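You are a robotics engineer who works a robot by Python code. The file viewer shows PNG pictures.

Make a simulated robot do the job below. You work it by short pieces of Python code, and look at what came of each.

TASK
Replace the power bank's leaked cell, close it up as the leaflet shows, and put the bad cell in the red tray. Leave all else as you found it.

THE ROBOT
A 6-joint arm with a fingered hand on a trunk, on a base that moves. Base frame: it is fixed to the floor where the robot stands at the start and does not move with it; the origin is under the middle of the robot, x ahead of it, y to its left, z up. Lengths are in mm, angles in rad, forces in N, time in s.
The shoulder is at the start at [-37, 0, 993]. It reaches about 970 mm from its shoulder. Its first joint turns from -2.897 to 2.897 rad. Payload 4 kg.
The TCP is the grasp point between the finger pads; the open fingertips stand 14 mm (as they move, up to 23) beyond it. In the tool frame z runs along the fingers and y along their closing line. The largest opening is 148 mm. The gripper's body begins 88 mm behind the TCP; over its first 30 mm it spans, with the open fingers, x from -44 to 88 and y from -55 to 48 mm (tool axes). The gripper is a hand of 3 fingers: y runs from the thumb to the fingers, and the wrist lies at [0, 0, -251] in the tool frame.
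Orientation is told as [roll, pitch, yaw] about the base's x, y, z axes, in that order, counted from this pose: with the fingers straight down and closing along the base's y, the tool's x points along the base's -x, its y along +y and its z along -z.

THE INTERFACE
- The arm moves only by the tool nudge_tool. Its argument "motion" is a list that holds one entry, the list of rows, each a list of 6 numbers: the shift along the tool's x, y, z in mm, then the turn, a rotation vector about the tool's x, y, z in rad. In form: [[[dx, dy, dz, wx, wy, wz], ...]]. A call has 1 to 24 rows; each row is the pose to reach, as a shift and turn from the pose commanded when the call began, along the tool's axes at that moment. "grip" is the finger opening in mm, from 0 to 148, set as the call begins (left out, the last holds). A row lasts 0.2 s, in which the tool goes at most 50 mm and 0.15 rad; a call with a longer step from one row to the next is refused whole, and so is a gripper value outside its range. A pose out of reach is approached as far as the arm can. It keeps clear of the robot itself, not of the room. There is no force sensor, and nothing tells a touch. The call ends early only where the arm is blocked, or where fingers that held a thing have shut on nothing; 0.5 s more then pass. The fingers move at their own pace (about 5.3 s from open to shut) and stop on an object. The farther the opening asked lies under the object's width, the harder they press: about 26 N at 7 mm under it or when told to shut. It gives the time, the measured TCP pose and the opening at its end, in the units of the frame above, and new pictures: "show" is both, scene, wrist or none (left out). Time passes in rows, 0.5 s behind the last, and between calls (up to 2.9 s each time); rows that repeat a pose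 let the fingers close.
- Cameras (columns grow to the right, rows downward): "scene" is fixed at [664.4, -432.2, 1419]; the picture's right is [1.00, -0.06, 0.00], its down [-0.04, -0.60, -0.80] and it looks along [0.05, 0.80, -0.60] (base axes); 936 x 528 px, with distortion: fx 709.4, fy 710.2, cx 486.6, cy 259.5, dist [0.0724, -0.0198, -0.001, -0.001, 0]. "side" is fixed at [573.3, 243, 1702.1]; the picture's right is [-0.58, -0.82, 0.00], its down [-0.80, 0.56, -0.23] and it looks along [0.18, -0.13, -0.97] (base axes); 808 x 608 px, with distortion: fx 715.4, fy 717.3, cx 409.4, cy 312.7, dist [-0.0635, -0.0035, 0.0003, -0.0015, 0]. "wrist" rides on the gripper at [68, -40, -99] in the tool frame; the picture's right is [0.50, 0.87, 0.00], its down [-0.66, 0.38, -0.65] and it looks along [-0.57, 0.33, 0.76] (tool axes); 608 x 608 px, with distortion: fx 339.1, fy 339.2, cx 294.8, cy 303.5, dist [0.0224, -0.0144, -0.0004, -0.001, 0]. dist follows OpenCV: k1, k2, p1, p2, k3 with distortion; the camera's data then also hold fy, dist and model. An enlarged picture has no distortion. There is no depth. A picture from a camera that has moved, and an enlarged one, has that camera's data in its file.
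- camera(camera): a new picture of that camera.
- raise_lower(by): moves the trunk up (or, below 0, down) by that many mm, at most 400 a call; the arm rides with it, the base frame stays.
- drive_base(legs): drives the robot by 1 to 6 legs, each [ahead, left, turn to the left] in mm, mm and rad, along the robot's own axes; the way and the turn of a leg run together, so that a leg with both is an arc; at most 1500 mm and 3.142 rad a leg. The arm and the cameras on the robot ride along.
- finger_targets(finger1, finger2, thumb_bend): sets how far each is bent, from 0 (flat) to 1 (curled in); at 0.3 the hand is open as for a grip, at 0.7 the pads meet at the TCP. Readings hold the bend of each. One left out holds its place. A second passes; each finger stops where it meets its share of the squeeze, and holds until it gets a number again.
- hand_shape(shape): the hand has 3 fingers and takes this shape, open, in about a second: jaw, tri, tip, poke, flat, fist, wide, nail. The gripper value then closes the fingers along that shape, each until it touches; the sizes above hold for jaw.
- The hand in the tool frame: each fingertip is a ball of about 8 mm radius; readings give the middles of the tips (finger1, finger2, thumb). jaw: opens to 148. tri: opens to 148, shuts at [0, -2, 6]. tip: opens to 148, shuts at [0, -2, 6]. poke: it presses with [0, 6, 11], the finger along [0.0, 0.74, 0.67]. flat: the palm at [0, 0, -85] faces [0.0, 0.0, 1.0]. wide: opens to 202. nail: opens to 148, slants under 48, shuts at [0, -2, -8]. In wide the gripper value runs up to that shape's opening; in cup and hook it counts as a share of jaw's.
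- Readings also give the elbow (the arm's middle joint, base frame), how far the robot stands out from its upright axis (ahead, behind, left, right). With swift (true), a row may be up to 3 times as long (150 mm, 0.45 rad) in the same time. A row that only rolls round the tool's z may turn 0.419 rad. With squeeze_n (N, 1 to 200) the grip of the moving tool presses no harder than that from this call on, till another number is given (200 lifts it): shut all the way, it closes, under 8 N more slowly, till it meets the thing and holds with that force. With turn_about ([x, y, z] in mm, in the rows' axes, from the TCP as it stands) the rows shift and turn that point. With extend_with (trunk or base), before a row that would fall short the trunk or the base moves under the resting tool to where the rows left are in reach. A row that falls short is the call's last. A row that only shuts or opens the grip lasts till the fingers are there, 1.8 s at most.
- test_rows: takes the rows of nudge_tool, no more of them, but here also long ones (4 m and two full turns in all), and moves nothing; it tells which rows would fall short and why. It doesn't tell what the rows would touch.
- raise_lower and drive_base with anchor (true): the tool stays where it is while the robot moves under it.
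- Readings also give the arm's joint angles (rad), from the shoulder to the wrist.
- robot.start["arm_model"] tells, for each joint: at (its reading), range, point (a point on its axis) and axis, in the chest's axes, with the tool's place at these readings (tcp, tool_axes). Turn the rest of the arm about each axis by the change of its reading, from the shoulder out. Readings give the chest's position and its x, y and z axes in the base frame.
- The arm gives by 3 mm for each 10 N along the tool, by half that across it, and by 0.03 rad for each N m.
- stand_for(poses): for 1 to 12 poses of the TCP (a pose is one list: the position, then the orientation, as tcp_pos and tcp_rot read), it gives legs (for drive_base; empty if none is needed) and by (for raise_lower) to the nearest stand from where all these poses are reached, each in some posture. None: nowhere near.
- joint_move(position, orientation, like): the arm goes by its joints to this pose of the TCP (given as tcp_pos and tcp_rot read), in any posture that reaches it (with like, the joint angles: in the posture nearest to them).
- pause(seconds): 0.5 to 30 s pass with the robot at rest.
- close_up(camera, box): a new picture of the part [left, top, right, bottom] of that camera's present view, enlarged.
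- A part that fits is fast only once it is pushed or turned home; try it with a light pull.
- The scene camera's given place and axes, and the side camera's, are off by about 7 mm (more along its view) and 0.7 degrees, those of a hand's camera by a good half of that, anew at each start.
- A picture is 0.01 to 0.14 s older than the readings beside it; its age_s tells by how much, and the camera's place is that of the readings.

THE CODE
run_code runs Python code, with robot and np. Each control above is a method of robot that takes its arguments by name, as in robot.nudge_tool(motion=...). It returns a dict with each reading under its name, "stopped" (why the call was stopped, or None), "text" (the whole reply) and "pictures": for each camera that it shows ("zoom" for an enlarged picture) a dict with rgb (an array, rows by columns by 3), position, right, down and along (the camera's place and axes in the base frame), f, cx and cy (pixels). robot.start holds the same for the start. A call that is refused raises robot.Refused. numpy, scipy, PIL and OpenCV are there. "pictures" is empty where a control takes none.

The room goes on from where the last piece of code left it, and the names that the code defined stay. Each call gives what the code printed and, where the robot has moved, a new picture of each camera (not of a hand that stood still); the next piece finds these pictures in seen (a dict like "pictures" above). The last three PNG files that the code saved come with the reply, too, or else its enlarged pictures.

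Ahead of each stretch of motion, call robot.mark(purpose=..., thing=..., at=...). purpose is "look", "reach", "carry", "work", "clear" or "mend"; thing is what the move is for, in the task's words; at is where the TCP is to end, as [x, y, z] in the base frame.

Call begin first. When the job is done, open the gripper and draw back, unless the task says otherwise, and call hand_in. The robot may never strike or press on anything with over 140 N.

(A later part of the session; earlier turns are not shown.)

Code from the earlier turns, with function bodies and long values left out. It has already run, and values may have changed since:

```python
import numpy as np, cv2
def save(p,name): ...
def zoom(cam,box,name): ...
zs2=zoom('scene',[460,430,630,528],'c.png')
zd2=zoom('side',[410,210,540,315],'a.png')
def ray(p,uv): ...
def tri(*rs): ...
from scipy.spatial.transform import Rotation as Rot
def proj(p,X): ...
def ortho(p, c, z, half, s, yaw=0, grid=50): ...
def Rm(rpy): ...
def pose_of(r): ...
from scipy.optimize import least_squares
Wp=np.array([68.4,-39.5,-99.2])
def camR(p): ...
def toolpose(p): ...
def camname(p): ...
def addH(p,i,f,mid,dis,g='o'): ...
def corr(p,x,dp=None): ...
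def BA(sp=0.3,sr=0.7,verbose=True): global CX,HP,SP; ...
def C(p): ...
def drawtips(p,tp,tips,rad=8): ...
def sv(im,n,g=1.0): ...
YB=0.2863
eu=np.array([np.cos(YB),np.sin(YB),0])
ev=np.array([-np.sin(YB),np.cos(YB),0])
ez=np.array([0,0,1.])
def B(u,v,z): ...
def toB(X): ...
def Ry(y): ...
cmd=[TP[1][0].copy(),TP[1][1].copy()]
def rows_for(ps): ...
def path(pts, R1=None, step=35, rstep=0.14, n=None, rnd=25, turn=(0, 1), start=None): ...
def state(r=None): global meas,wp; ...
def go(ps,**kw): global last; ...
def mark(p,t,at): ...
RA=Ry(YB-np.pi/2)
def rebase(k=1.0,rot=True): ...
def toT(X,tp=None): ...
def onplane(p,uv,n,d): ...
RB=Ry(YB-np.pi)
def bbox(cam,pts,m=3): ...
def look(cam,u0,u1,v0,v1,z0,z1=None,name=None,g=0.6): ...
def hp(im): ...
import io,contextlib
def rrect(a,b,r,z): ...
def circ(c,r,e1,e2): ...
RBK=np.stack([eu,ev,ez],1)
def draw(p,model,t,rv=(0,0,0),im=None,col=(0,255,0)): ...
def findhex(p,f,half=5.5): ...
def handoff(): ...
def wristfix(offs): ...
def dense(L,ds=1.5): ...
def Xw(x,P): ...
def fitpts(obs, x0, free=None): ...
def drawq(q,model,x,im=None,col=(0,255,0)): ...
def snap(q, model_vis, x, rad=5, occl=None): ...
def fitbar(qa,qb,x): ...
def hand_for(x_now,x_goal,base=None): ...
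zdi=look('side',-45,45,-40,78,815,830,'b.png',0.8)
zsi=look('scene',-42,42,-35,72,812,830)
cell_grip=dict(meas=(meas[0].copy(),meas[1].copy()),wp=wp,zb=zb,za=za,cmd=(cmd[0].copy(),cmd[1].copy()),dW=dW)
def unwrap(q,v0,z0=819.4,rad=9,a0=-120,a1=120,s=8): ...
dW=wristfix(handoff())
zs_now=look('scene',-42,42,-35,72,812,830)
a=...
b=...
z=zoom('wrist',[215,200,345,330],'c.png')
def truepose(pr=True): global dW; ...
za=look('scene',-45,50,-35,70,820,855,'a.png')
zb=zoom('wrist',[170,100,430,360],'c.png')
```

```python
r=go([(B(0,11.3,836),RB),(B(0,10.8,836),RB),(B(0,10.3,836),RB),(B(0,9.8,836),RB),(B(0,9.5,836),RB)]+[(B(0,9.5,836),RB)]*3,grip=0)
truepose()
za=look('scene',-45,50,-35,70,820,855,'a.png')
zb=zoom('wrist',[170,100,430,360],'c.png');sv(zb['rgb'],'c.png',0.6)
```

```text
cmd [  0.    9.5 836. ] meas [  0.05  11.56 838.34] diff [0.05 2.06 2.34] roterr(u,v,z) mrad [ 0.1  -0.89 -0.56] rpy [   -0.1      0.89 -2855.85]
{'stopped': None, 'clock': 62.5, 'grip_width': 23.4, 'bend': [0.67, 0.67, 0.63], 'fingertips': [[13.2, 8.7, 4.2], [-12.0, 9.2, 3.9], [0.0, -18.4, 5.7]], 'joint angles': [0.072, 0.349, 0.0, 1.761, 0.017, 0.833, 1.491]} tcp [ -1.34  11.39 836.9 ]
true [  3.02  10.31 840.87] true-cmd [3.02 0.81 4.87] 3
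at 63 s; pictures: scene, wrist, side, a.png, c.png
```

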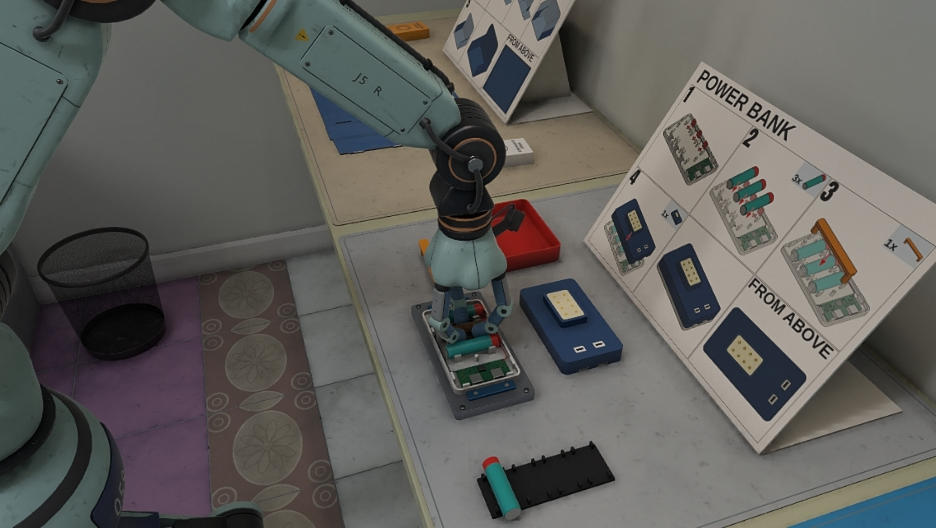

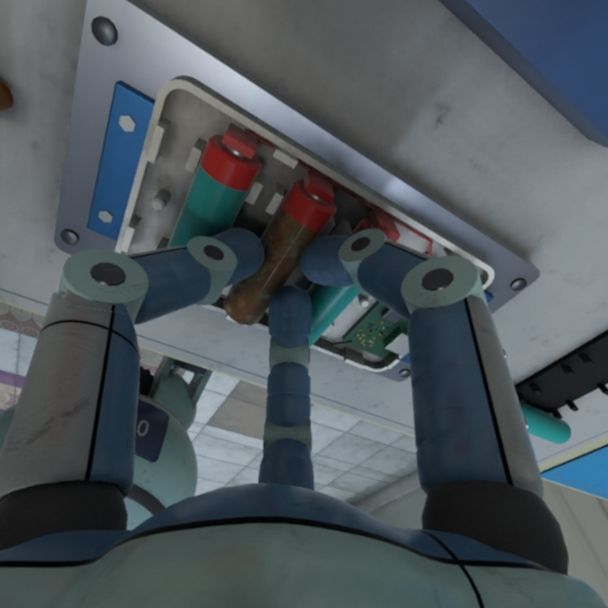

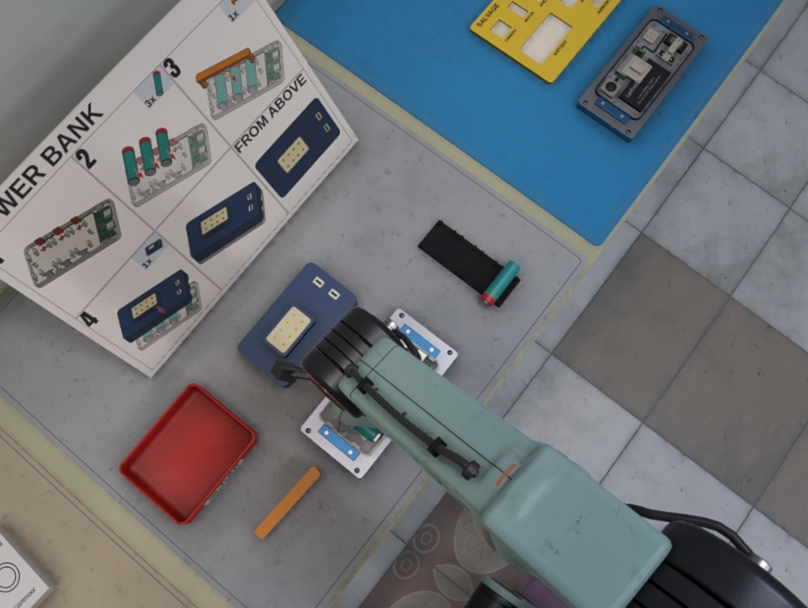

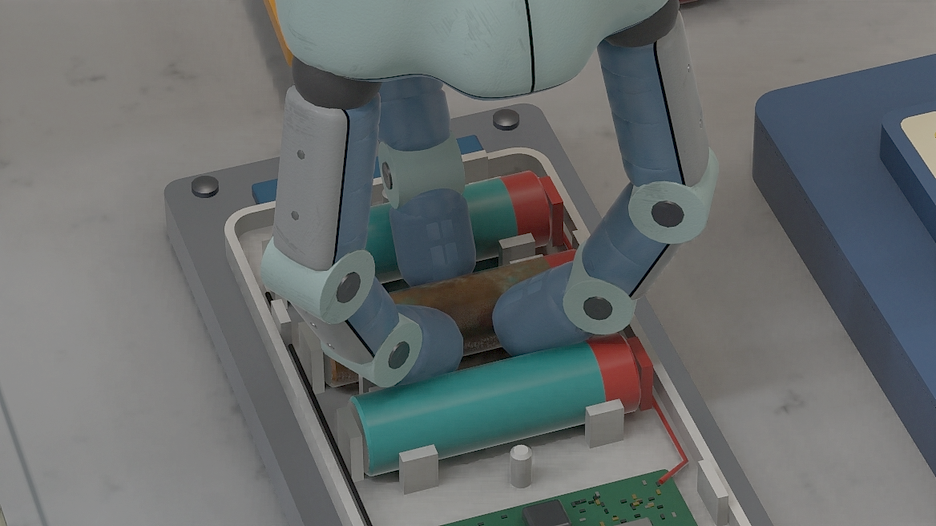

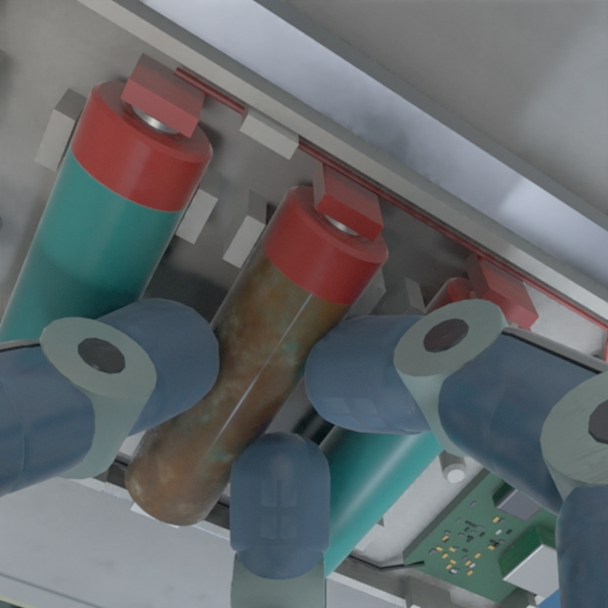

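```python
_fh=findhex
def findhex(p,f,half=5.5):
    o=_fh(p,f,half)
    return o if o and 1790<o[1]<1980 else None
def views():
    global za,zb
    truepose()
    za=look('scene',-45,50,-35,70,820,855,'a.png')
    zb=zoom('wrist',[170,100,430,360],'c.png');sv(zb['rgb'],'c.png',0.6)
truepose()
mark('work','leaked cell',B(0,10.5,841))
r=go([(B(0,10,837.2),RB),(B(0,10.3,838),RB),(B(0,10.3,838.5),RB),(B(0,10.3,839),RB),(B(0,10.3,839.5),RB)])
views()
```

```text
true [  0.39  11.2  837.97] true-cmd [0.39 1.7  1.97] 2
cmd [  0.   10.3 839.5] meas [ -1.44  10.39 839.43] diff [-1.44  0.09 -0.07] roterr(u,v,z) mrad [-1.79  0.88 -0.32] rpy [    1.79    -0.88 -2855.61]
{'stopped': None, 'clock': 63.9, 'grip_width': 23.1, 'bend': [0.67, 0.68, 0.63], 'fingertips': [[12.8, 8.7, 3.4], [-10.1, 8.6, 3.4], [-0.1, -19.0, 4.1]], 'joint angles': [0.072, 0.346, 0.0, 1.761, 0.016, 0.838, 1.492]} tcp [ -0.47  10.09 838.7 ]
true [ -0.07  11.07 839.47] true-cmd [-0.07  0.77 -0.03] 2
at 64 s; pictures: scene, wrist, side, a.png, c.png
```

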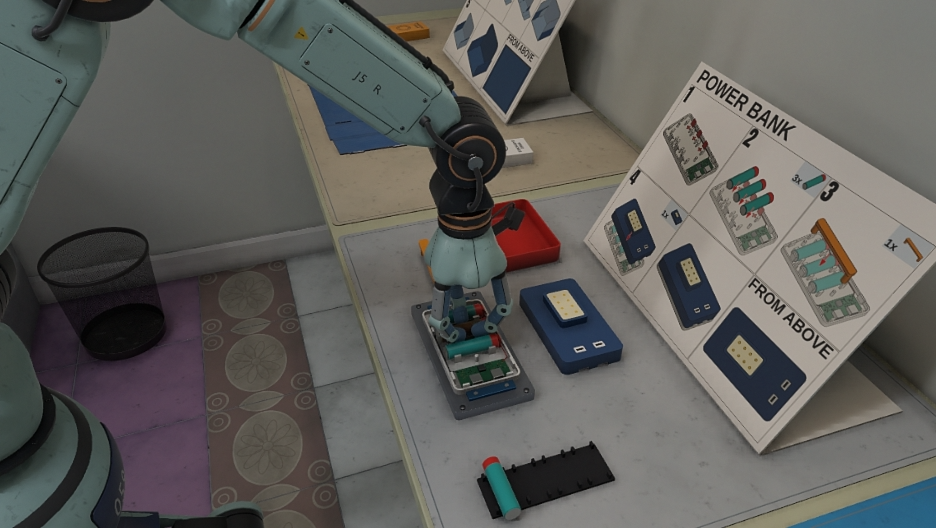

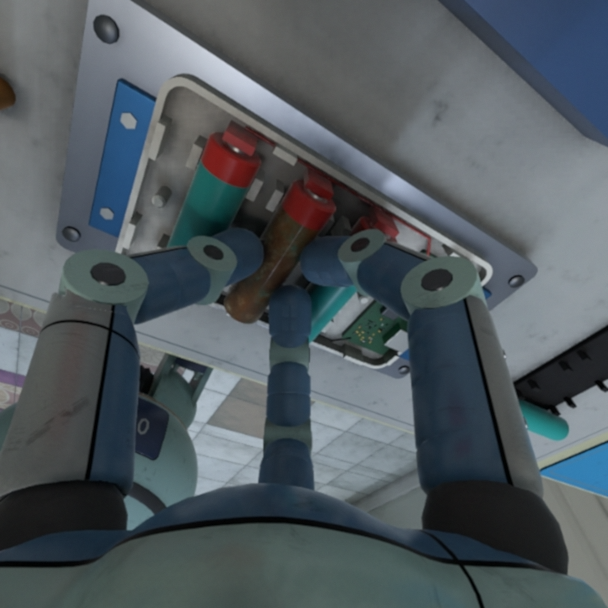

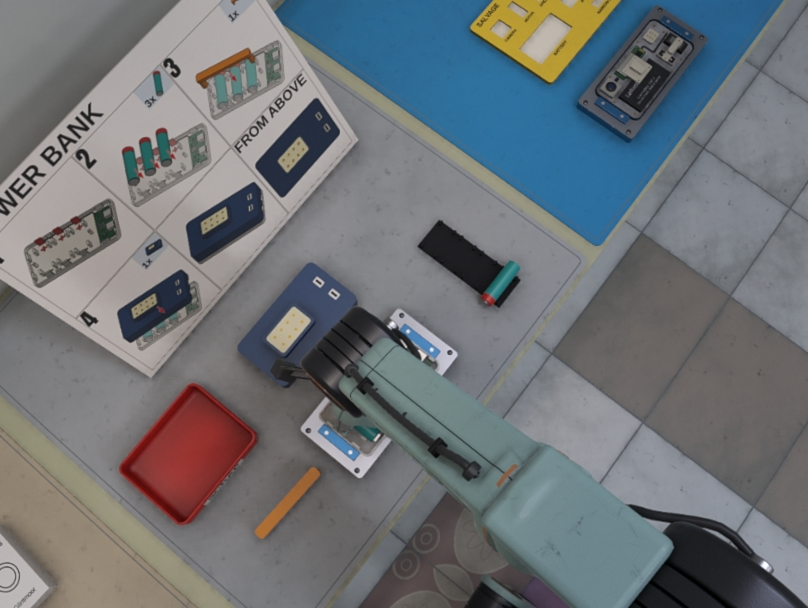

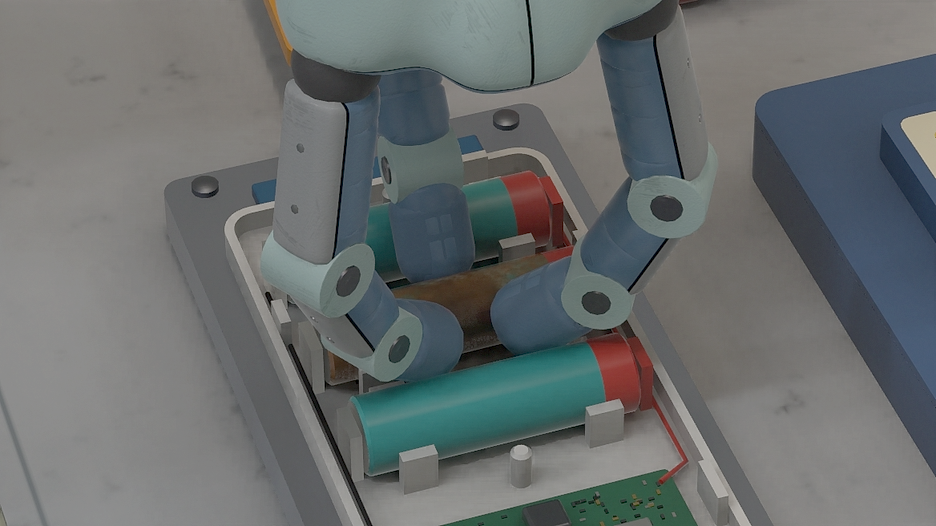

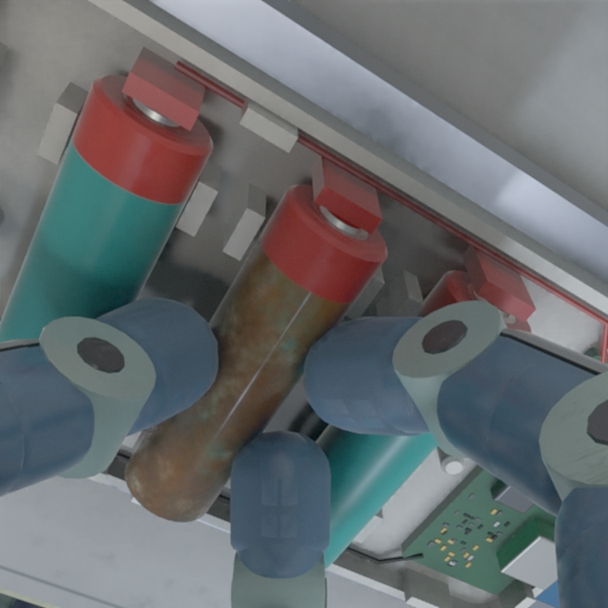

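```python
mark('work','leaked cell',B(0,10.5,851))
r=go([(B(0,10.3,839.5+d),RB) for d in (1,2.5,4.5,7,9.5,11.5)])
views()
```

```text
cmd [  0.   10.3 851. ] meas [ -0.43   9.9  850.47] diff [-0.43 -0.4  -0.53] roterr(u,v,z) mrad [-1.69  1.55 -0.71] rpy [    1.69    -1.55 -2856.01]
{'stopped': None, 'clock': 65.3, 'grip_width': 23.1, 'bend': [0.67, 0.67, 0.63], 'fingertips': [[12.8, 8.7, 3.4], [-10.1, 8.6, 3.4], [-0.1, -19.0, 4.1]], 'joint angles': [0.073, 0.328, 0.0, 1.752, 0.016, 0.862, 1.492]} tcp [ -0.31   9.94 849.8 ]
true [  0.03  10.4  850.56] true-cmd [ 0.03  0.1  -0.44] 2
at 65 s; pictures: scene, wrist, side, a.png, c.png
```

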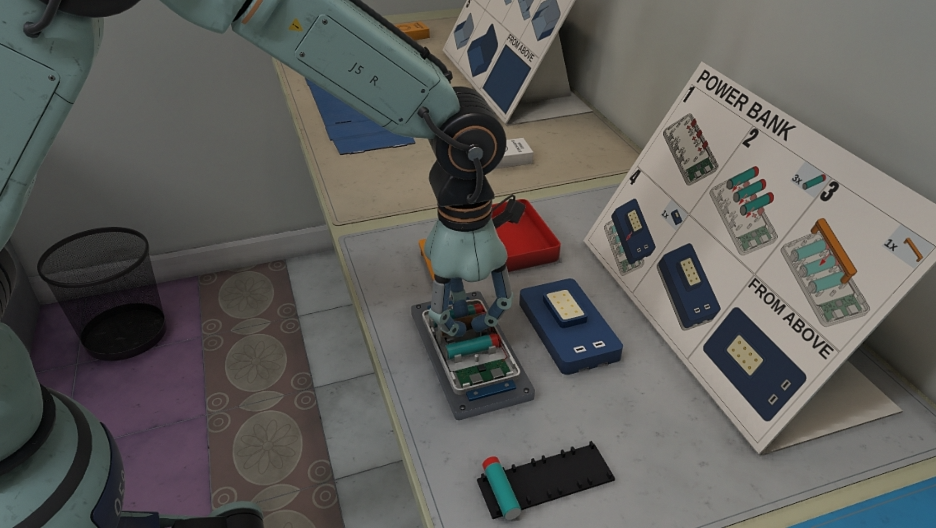

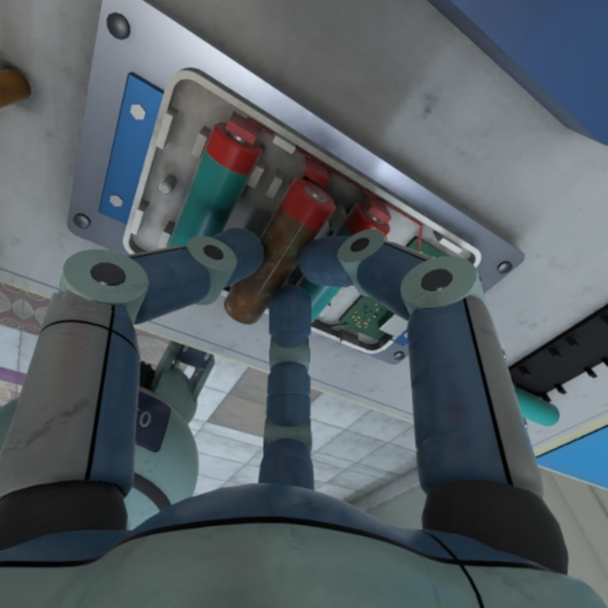

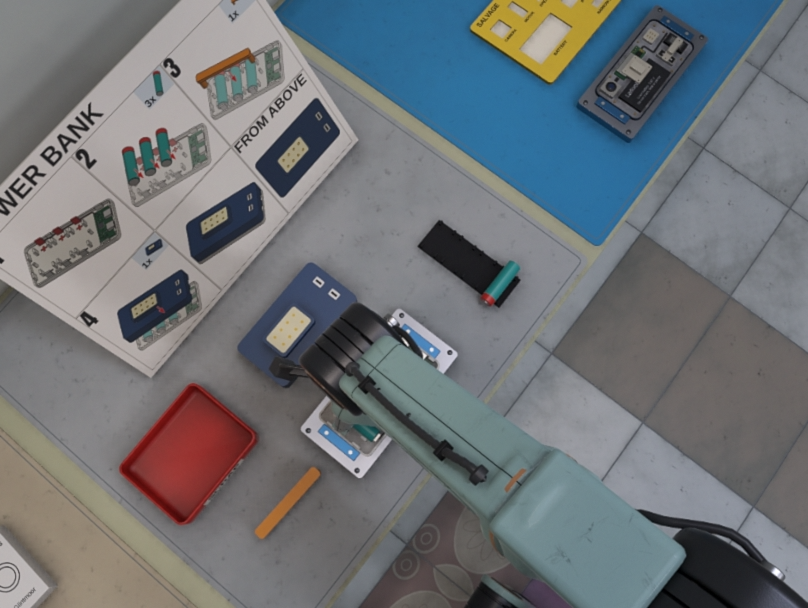

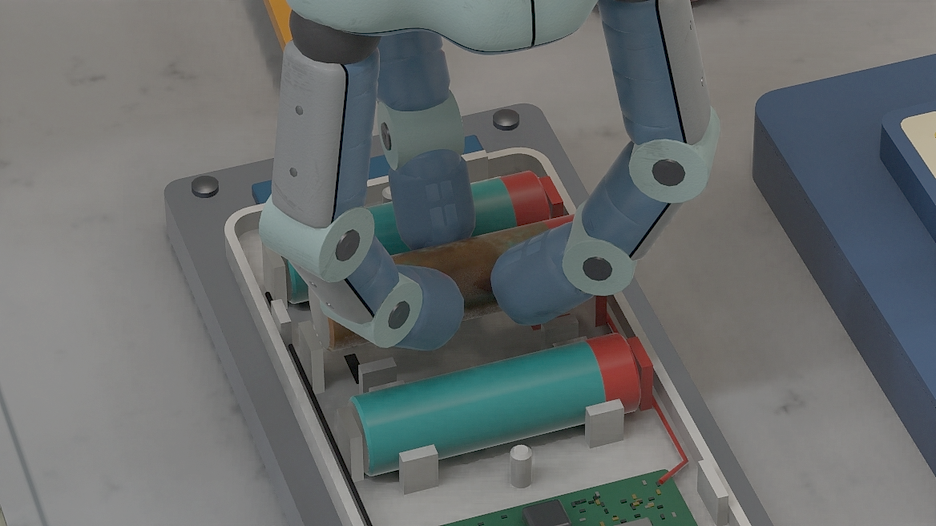

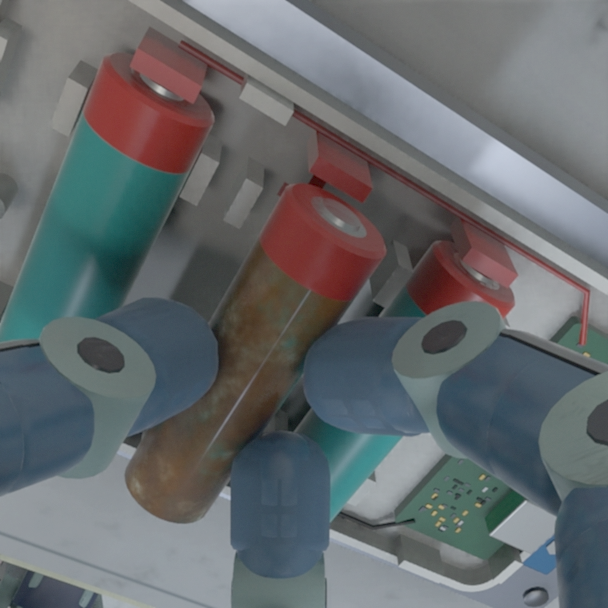

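```python
old_hold=dict(zb=zb,za=za,dW=dW,meas=meas)
zt_d=look('side',70,215,130,300,800,825);zt_s=look('scene',70,215,130,300,796,825,'b.png')
sv(ortho(C(zt_d),B(140,210,0),822,(80,95),4,YB,10),'a.png',0.8)
sv(np.hstack([ortho(C(zd2),B(-30,-210,0),808,(40,50),6,YB,10),ortho(C(zs2),B(-30,-210,0),808,(40,50),6,YB,10)]),'c.png',0.6)
for n,a,b in [('post',(719,66),(97,205)),('post',(813,233),(207,71)),('plate corner',(846,258),(196,58)),('plate corner',(185,468),(668,404))]:
    X,e=tri(ray(C(zs2),a),ray(C(zd2),b));print(n,toB(X),e[0])
```

```text
post [  76.55 -184.03  807.44] 0.24569665959854467
post [  76.46 -225.09  806.43] 0.1642589905080448
plate corner [  82.15 -228.24  800.02] 0.3157719494211948
plate corner [ -52.58 -228.56  800.07] 0.07069731097934628
at 65 s; pictures: b.png, a.png, c.png
```

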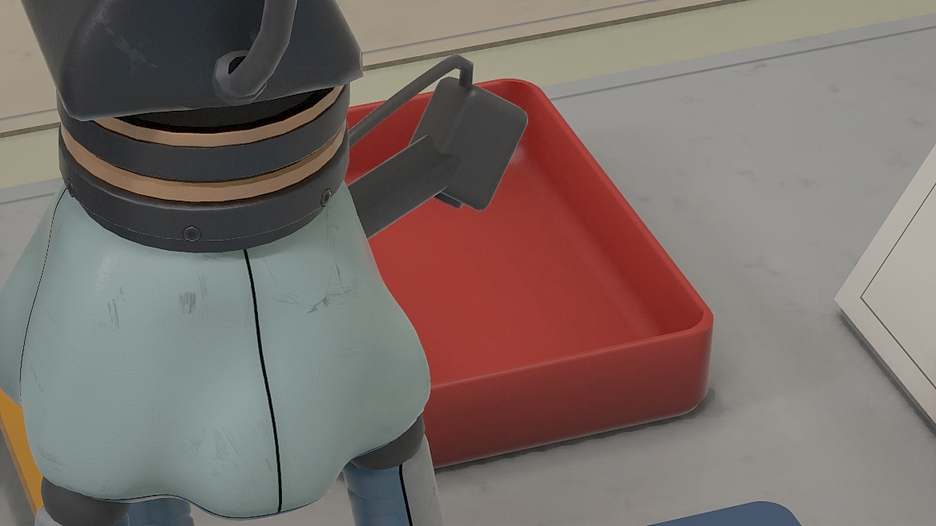

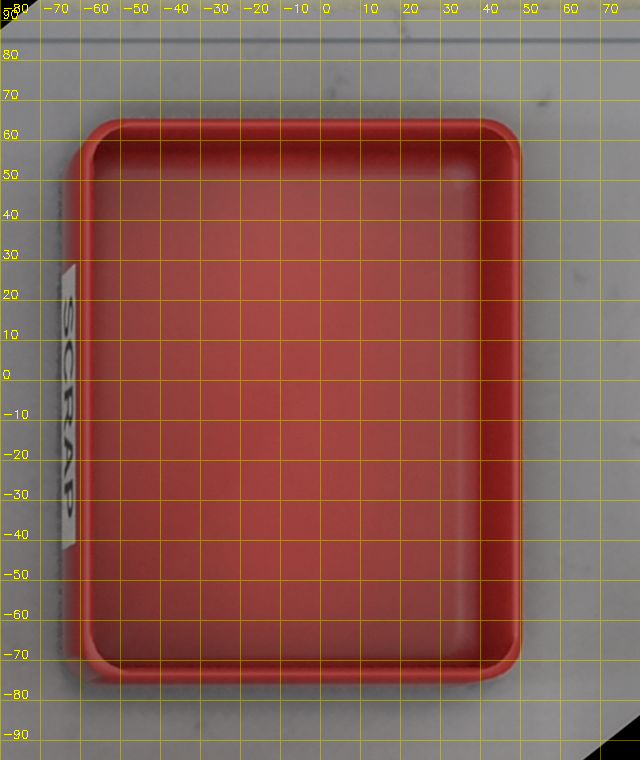

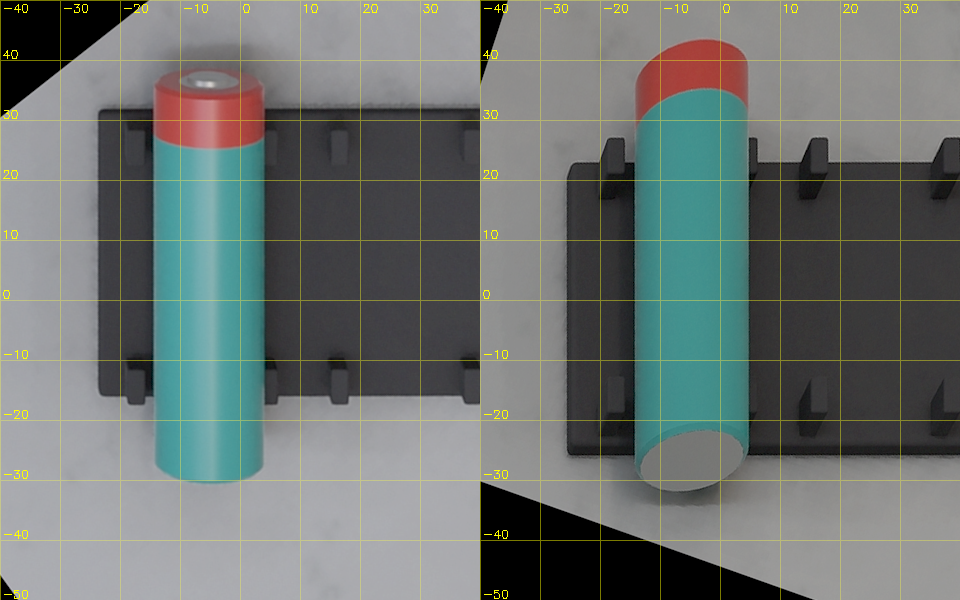

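```python
mark('carry','leaked cell',B(132,195,827))
ps=path([B(0,10.3,876),B(132,195,876),B(132,195,831)],RB,step=27,rnd=18)+[(B(132,195,827),RB)];print(len(ps))
print(robot.test_rows(motion=[rows_for(ps)])['text'])
r=go(ps)
za=look('scene',80,190,135,275,796,840,'a.png')
zb=zoom('wrist',[170,100,430,360],'c.png');sv(zb['rgb'],'c.png',0.6)
zde=look('side',-45,45,-40,78,815,830);zse=look('scene',-42,42,-35,72,812,830)
sv(ortho(C(zde),B(0,16,0),820,(50,65),7,YB,10),'b.png',0.8)
```

```text
14
every row is in reach
fingertips at the last pose, as now bent (base frame): [[775.0, 437.0, 822.0], [753.0, 431.0, 822.0], [756.0, 461.0, 821.0]]
cmd [132. 195. 827.] meas [132.29 195.26 829.08] diff [0.29 0.26 2.08] roterr(u,v,z) mrad [-2.27 -0.15 -0.89] rpy [    2.27     0.16 -2856.18]
{'stopped': None, 'clock': 68.5, 'grip_width': 23.4, 'bend': [0.67, 0.68, 0.63], 'fingertips': [[12.8, 8.7, 3.4], [-10.1, 8.6, 3.4], [0.5, -17.7, 5.2]], 'joint angles': [-0.241, 0.749, 0.0, 1.042, -0.054, 1.157, 1.833]} tcp [131.78 195.18 826.2 ]
at 69 s; pictures: scene, wrist, side, a.png, c.png, b.png
```

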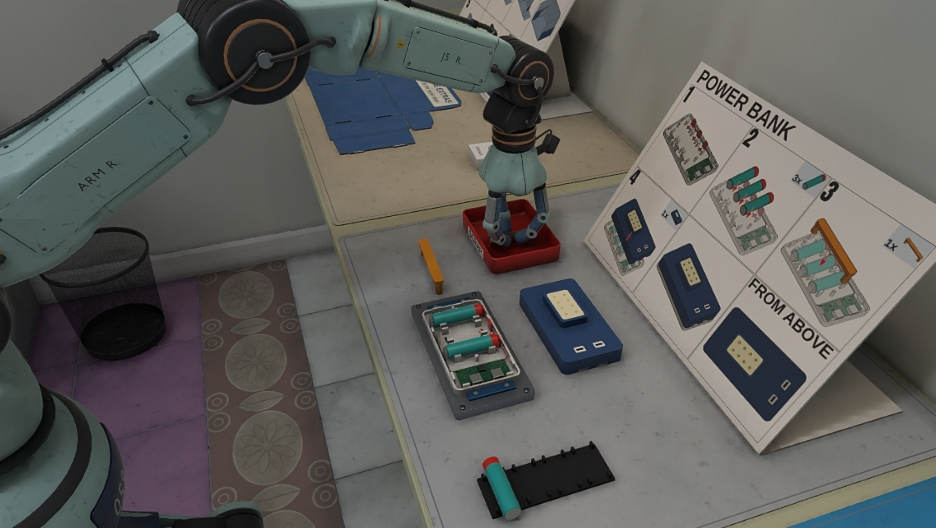

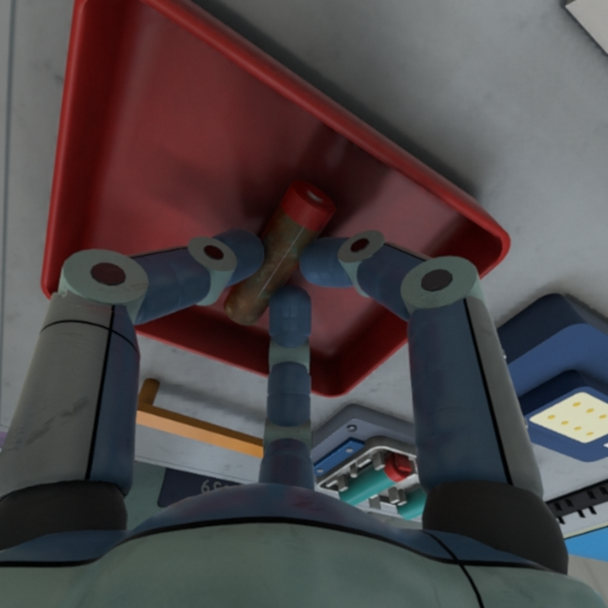

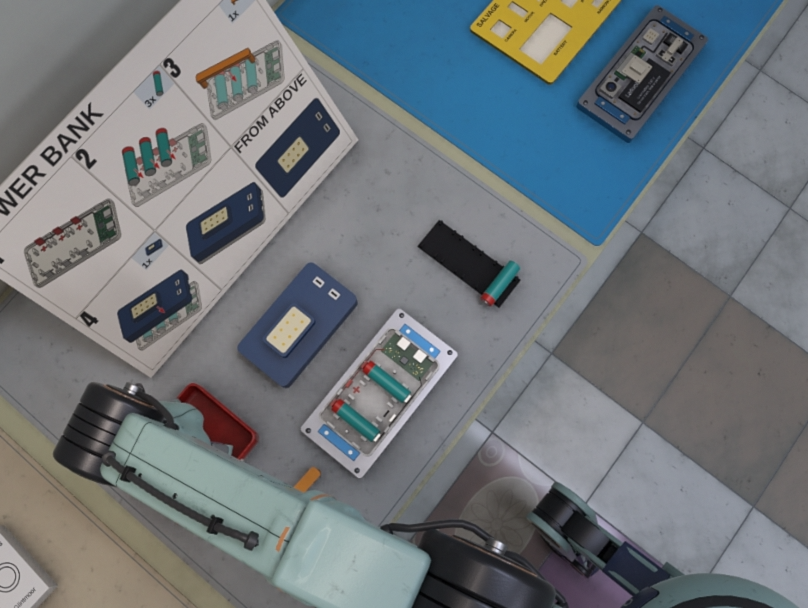

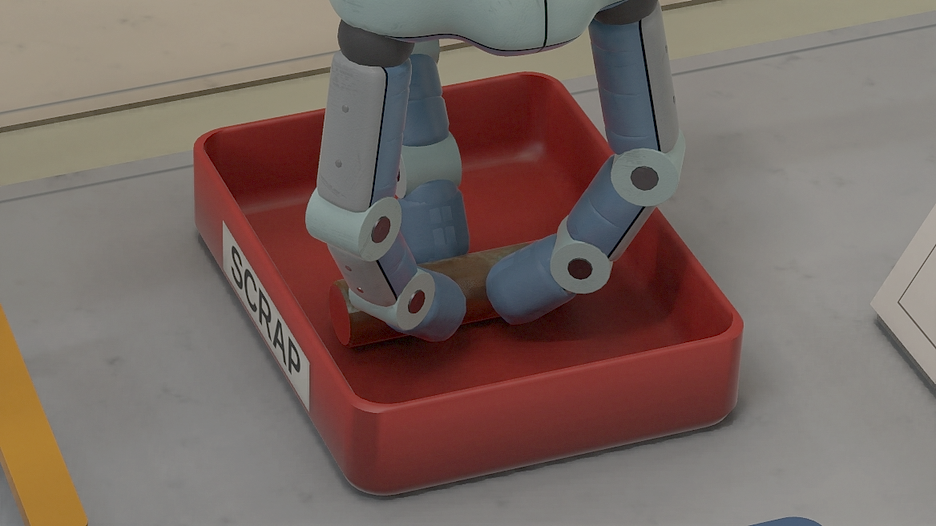

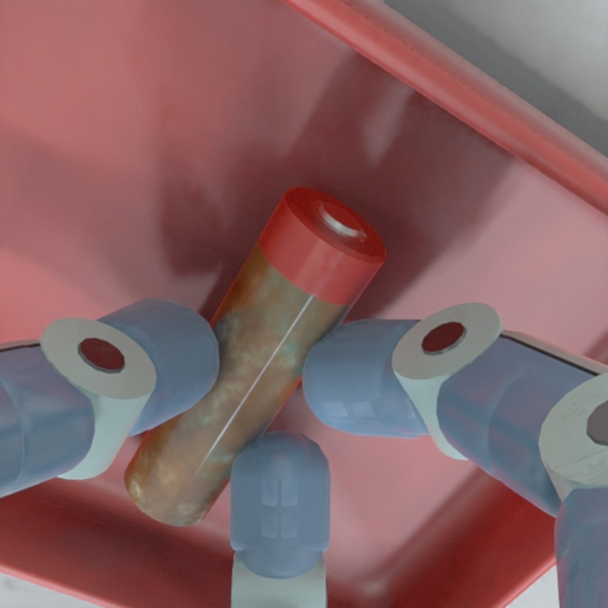

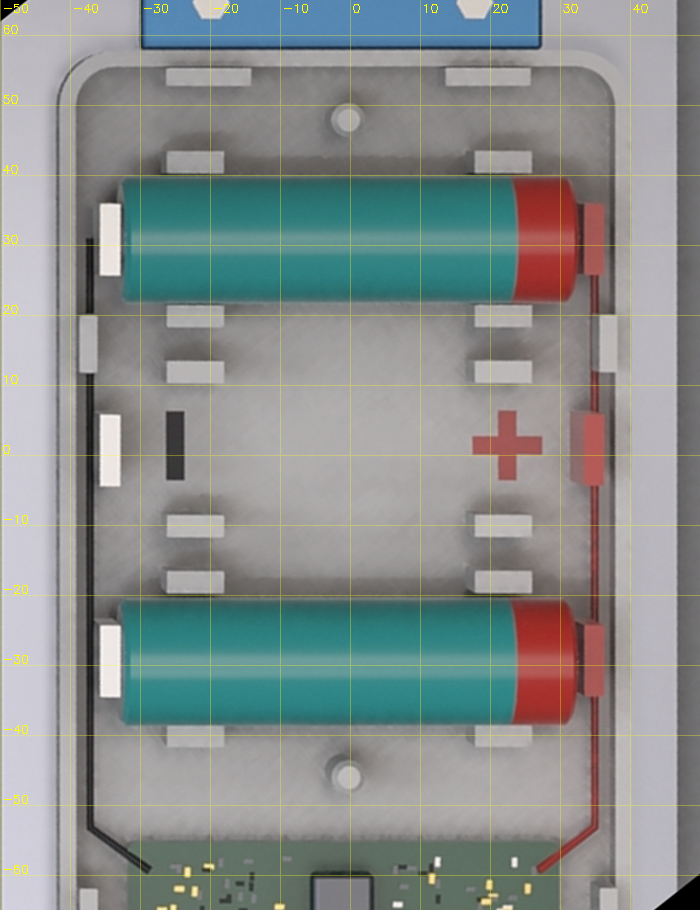

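```python
mark('clear','leaked cell',B(132,195,870))
p0=[(B(132,195,827),RB),(B(132,195,827.5),RB),(B(132,195,830),RB),(B(132,195,840),RB)]
r=go(p0,grip=30)
mark('reach','new cell',B(-29.5,-205.5,827.3))
ps=path([B(132,195,882),B(-29.5,-205.5,882),B(-29.5,-205.5,848)],RA,step=44,rnd=25,turn=(0.04,0.97));print(len(ps))
r=go(ps,grip=26)
za=look('scene',-75,15,-240,-165,800,850,'a.png')
zb=zoom('wrist',[170,100,430,360],'c.png');sv(zb['rgb'],'c.png',0.6)
```

```text
cmd [132. 195. 840.] meas [130.67 195.24 838.29] diff [-1.33  0.24 -1.71] roterr(u,v,z) mrad [-0.84 -0.67 -0.22] rpy [    0.84     0.67 -2855.51]
{'stopped': None, 'clock': 70.2, 'grip_width': 30.1, 'bend': [0.62, 0.62, 0.62], 'fingertips': [[19.7, 10.7, 5.9], [-19.8, 10.8, 6.5], [-0.4, -23.5, 4.9]], 'joint angles': [-0.243, 0.735, 0.0, 1.033, -0.054, 1.18, 1.831]} tcp [130.13 196.29 839.6 ]
15
cmd [ -29.5 -205.5  848. ] meas [ -29.4  -203.75  848.53] diff [0.1  1.75 0.53] roterr(u,v,z) mrad [-3.6  -2.12  0.57] rpy [    2.12    -3.6  -1283.93]
{'stopped': None, 'clock': 73.6, 'grip_width': 25.8, 'bend': [0.63, 0.63, 0.63], 'fingertips': [[18.6, 10.8, 6.1], [-18.0, 10.9, 6.2], [-0.3, -20.7, 6.2]], 'joint angles': [0.506, 0.421, 0.0, 1.637, 0.119, 0.908, -0.569]} tcp [ -29.04 -204.16  846.9 ]
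at 74 s; pictures: scene, wrist, side, a.png, c.png
```

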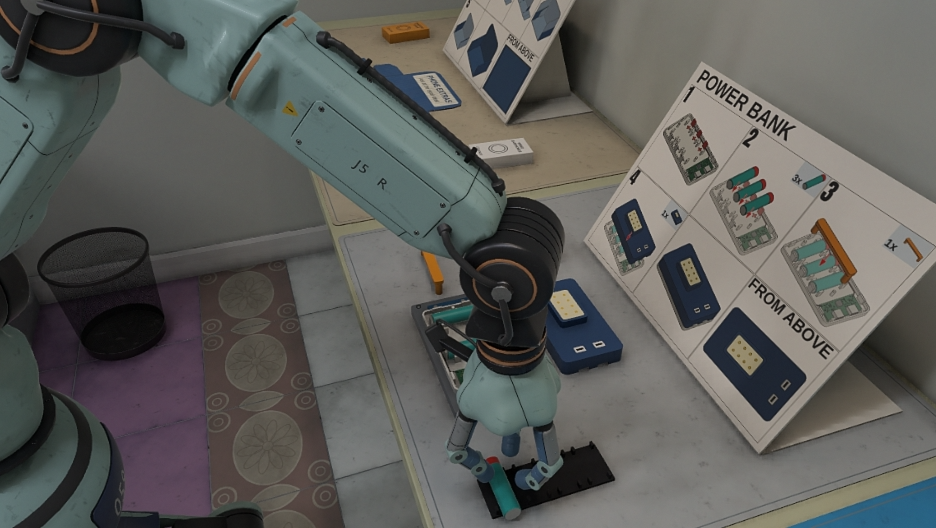

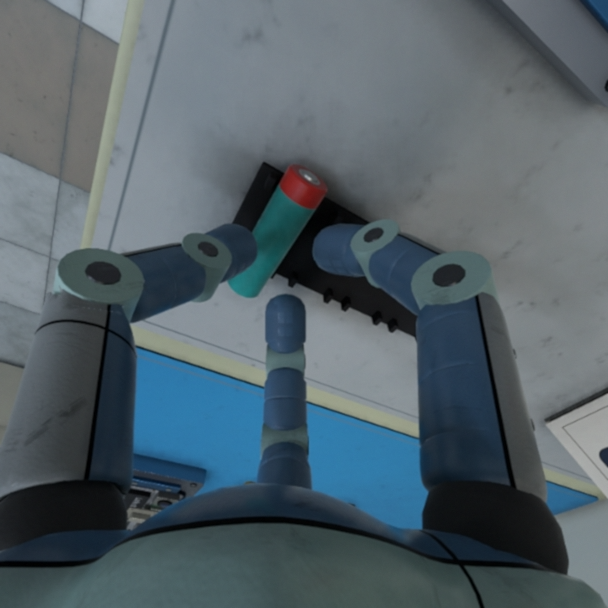

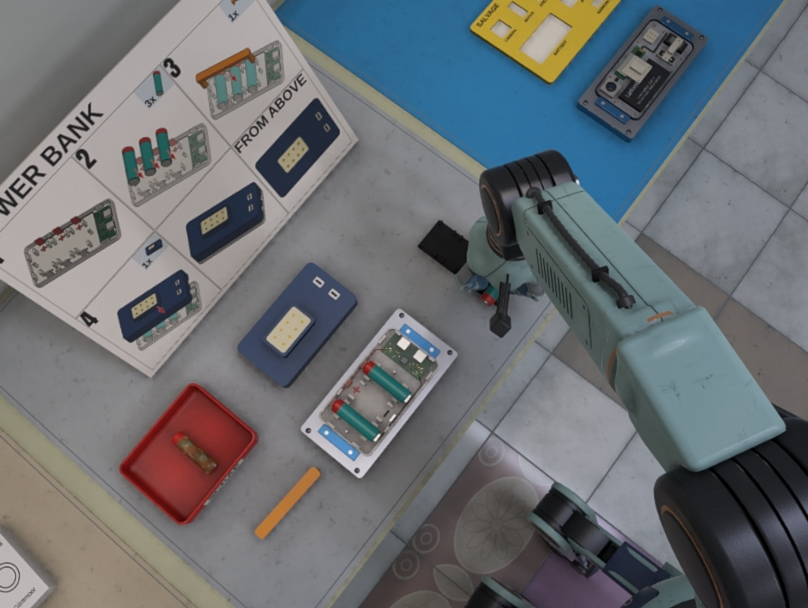

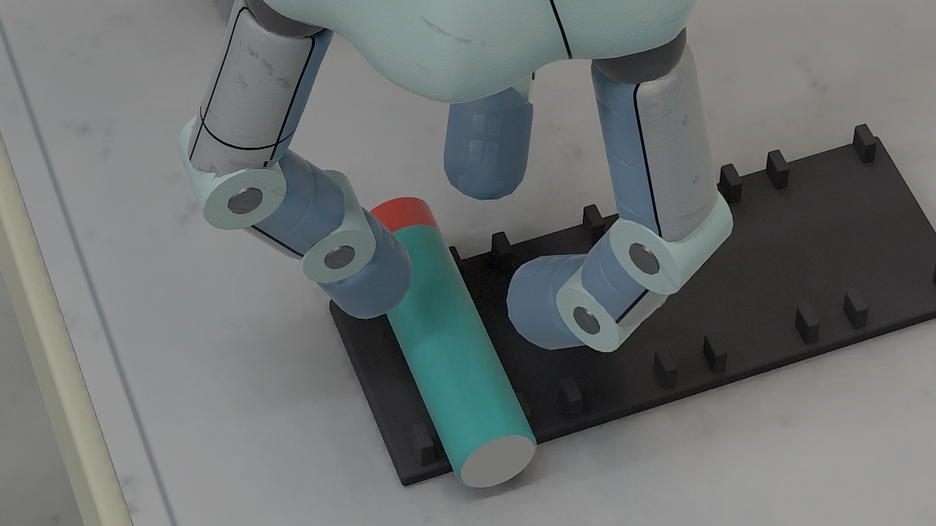

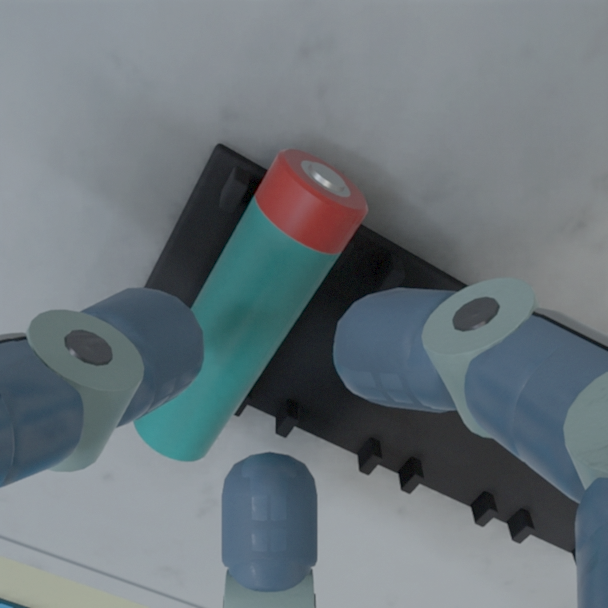

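```python
RC=8.95
def cellmodel(q,x):
    R=RBK@Rot.from_rotvec(x[3:6]).as_matrix();c=R.T@(q['position']-B(*x[:3]))
    a=np.arctan2(c[2],c[1]);b=np.arccos(RC/np.hypot(c[1],c[2]))
    def arc(xx,r,a0,a1):t=np.linspace(a0,a1,30);return np.stack([np.full(30,xx),r*np.cos(t),r*np.sin(t)],1)
    M=[np.array([[xx,RC*np.cos(a+s*b),RC*np.sin(a+s*b)] for xx in(-31,30)]) for s in(1,-1)]
    M+=[arc(23.5,RC,a-b*0.85,a+b*0.85),arc(-31.6,RC,a-b*0.8,a+b*0.8)]
    return M
def fitcell(qs,x,hide=(-22,14),rads=(12,7,4,3),pr=True):
    x=np.array(x,float)
    for rad in rads:
        obs=[]
        for q in qs:
            M=cellmodel(q,x);f=lambda P:(P[:,0]<hide[0])|(P[:,0]>hide[1])
            obs+=snap(q,[(L,f) for L in M],x,rad)
        # no spin about the cell's own axis
        Rx=Rot.from_rotvec(x[3:6])
        def full(y):return np.r_[y[:3],(Rx*Rot.from_rotvec([0,y[3],y[4]])).as_rotvec()]
        def res(y):
            xx=full(y);o=[]
            for q,L,uvs in obs:
                P=proj(q,Xw(xx,L));a=P[:-1];d=P[1:]-a;mm=np.linalg.norm(B(*xx[:3])-q['position'])/q['f']
                for uv in uvs:
                    t=np.clip(((uv-a)*d).sum(1)/((d*d).sum(1)+1e-9),0,1);e=uv-a-t[:,None]*d;i=np.argmin((e*e).sum(1));o.append((d[i,0]*e[i,1]-d[i,1]*e[i,0])/np.linalg.norm(d[i])*mm)
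            return np.array(o)
        s=least_squares(res,np.r_[x[:3],0,0],loss='cauchy',f_scale=0.04*rad,x_scale=[1,1,1,.03,.03]);x=full(s.x)
    ax=Rot.from_rotvec(x[3:6]).apply([1,0,0])
    if pr:print('cell',x[:3],'axis',ax*1000,'med',round(float(np.median(abs(s.fun))),3),len(s.fun))
    return x
xs=fitcell([C(zs2),C(zd2)],[-35,-205.5,809,0,0,np.pi/2],hide=(0,0))
xw=fitcell([C(zb)],xs,hide=(-28,-8));print('tool',toT(B(*xw[:3])))
sv(drawq(C(zb),cellmodel(C(zb),xw),xw),'a.png');sv(drawq(C(zd2),cellmodel(C(zd2),xs),xs),'b.png')
for v in(-12.7,17,46.6): xx=fitcell([C(zsi),C(zdi)],[0,v,819.4,0,0,0],hide=(0,0),rads=(6,4,3))
qo=corr(old_hold['zb'],CX,old_hold['dW']);xo=fitcell([qo],[0,16.5,832,0,0,0]);sv(drawq(qo,cellmodel(qo,xo),xo),'c.png')
for n,a,b in [('th',(369,275),(155,345)),('f1',(487,157),(384,346)),('f2',(551,303),(269,498))]:
    X,e=tri(ray(C(za),a),ray(C(zb),b));print(n,toT(X),toB(X),e[0])
```

```text
cell [ -35.14 -205.41  808.89] axis [ -1.59 999.72  23.43] med 0.161 226
cell [ -35.98 -204.55  812.69] axis [-12.25 998.8   47.51] med 0.045 81
tool [-0.66 -6.66 35.83]
cell [ -0.71 -12.78 819.86] axis [999.99  -1.51   3.41] med 0.205 225
cell [ -0.61  17.03 819.7 ] axis [999.89  -9.73  11.23] med 0.24 223
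cell [ -0.65  46.5  819.37] axis [999.99   0.07   5.39] med 0.198 213
cell [ -1.11  15.61 830.82] axis [999.98   3.9   -4.81] med 0.048 62
th [  0.56 -21.82  12.99] [ -51.19 -203.25  835.49] 0.3052189889263853
f1 [19.48 11.09 11.58] [ -18.29 -184.31  836.9 ] 0.963664630811881
f2 [-19.27  10.87  12.47] [ -18.49 -223.06  836.15] 0.24977222723144984
at 74 s; pictures: a.png, b.png, c.png
```

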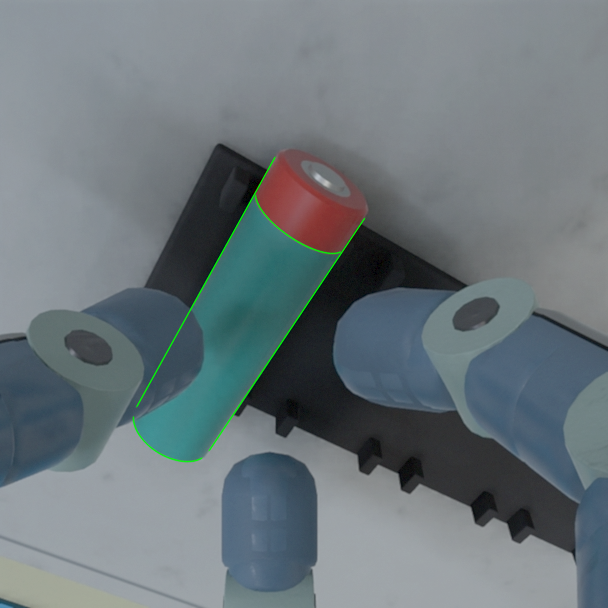

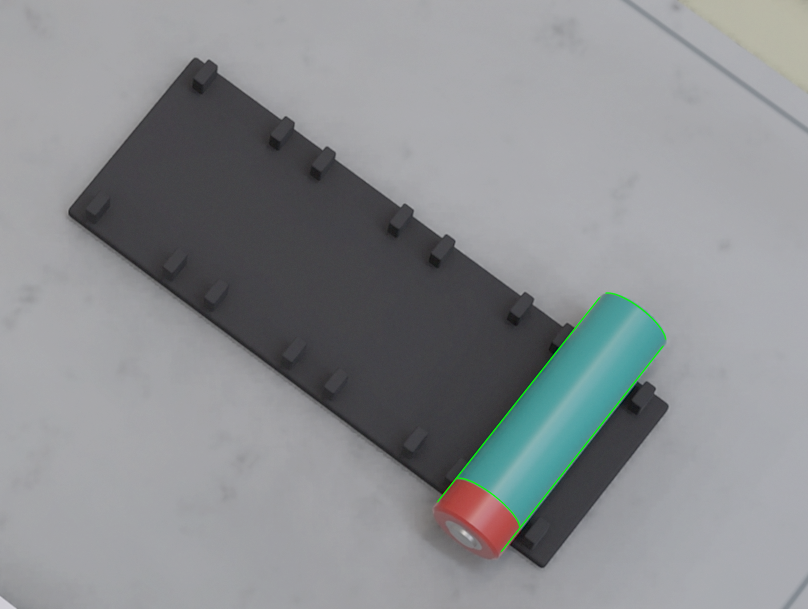

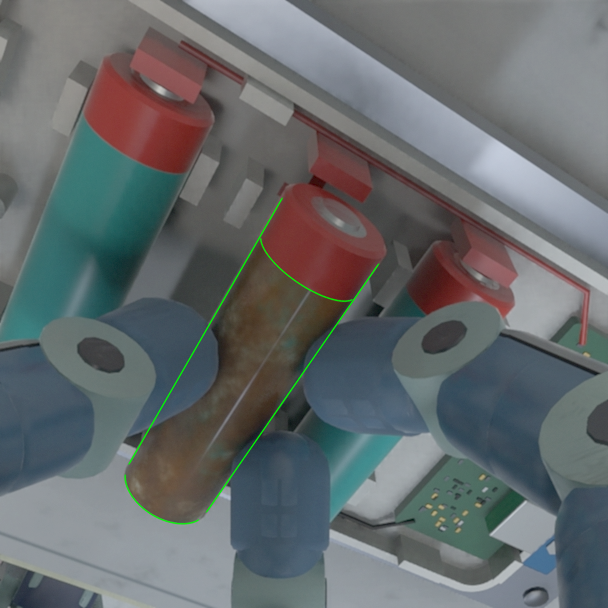

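```python
mark('reach','new cell',B(-29.7,-205.3,827))
r=go(path([B(-29.7,-206.6,826.3)],RA,n=4))
r=go([(cmd[0].copy(),RA)],grip=0,squeeze_n=5)
za=look('scene',-75,15,-240,-165,800,850,'a.png')
zb=zoom('wrist',[170,100,430,360],'c.png');sv(zb['rgb'],'c.png',0.6)
```

```text
cmd [ -29.7 -206.6  826.3] meas [ -29.03 -206.26  828.75] diff [0.67 0.34 2.45] roterr(u,v,z) mrad [-2.25 -2.4   0.01] rpy [    2.4     -2.25 -1284.48]
{'stopped': None, 'clock': 74.6, 'grip_width': 25.9, 'bend': [0.63, 0.63, 0.63], 'fingertips': [[18.6, 11.2, 6.3], [-18.0, 10.9, 6.2], [-0.3, -20.7, 6.2]], 'joint angles': [0.51, 0.452, 0.0, 1.648, 0.124, 0.866, -0.578]} tcp [ -29.01 -206.88  827.5 ]
cmd [ -29.7 -206.6  826.3] meas [ -29.18 -207.66  829.76] diff [ 0.52 -1.06  3.46] roterr(u,v,z) mrad [-5.39 -4.76  0.75] rpy [    4.76    -5.39 -1283.76]
{'stopped': None, 'clock': 76.6, 'grip_width': 12.3, 'bend': [0.69, 0.7, 0.64], 'fingertips': [[6.7, 5.8, 6.0], [-6.3, 6.1, 6.3], [-0.4, -19.0, 7.0]], 'joint angles': [0.508, 0.452, 0.0, 1.648, 0.124, 0.866, -0.576]} tcp [ -31.12 -206.99  828.9 ]
at 77 s; pictures: scene, wrist, side, a.png, c.png
```

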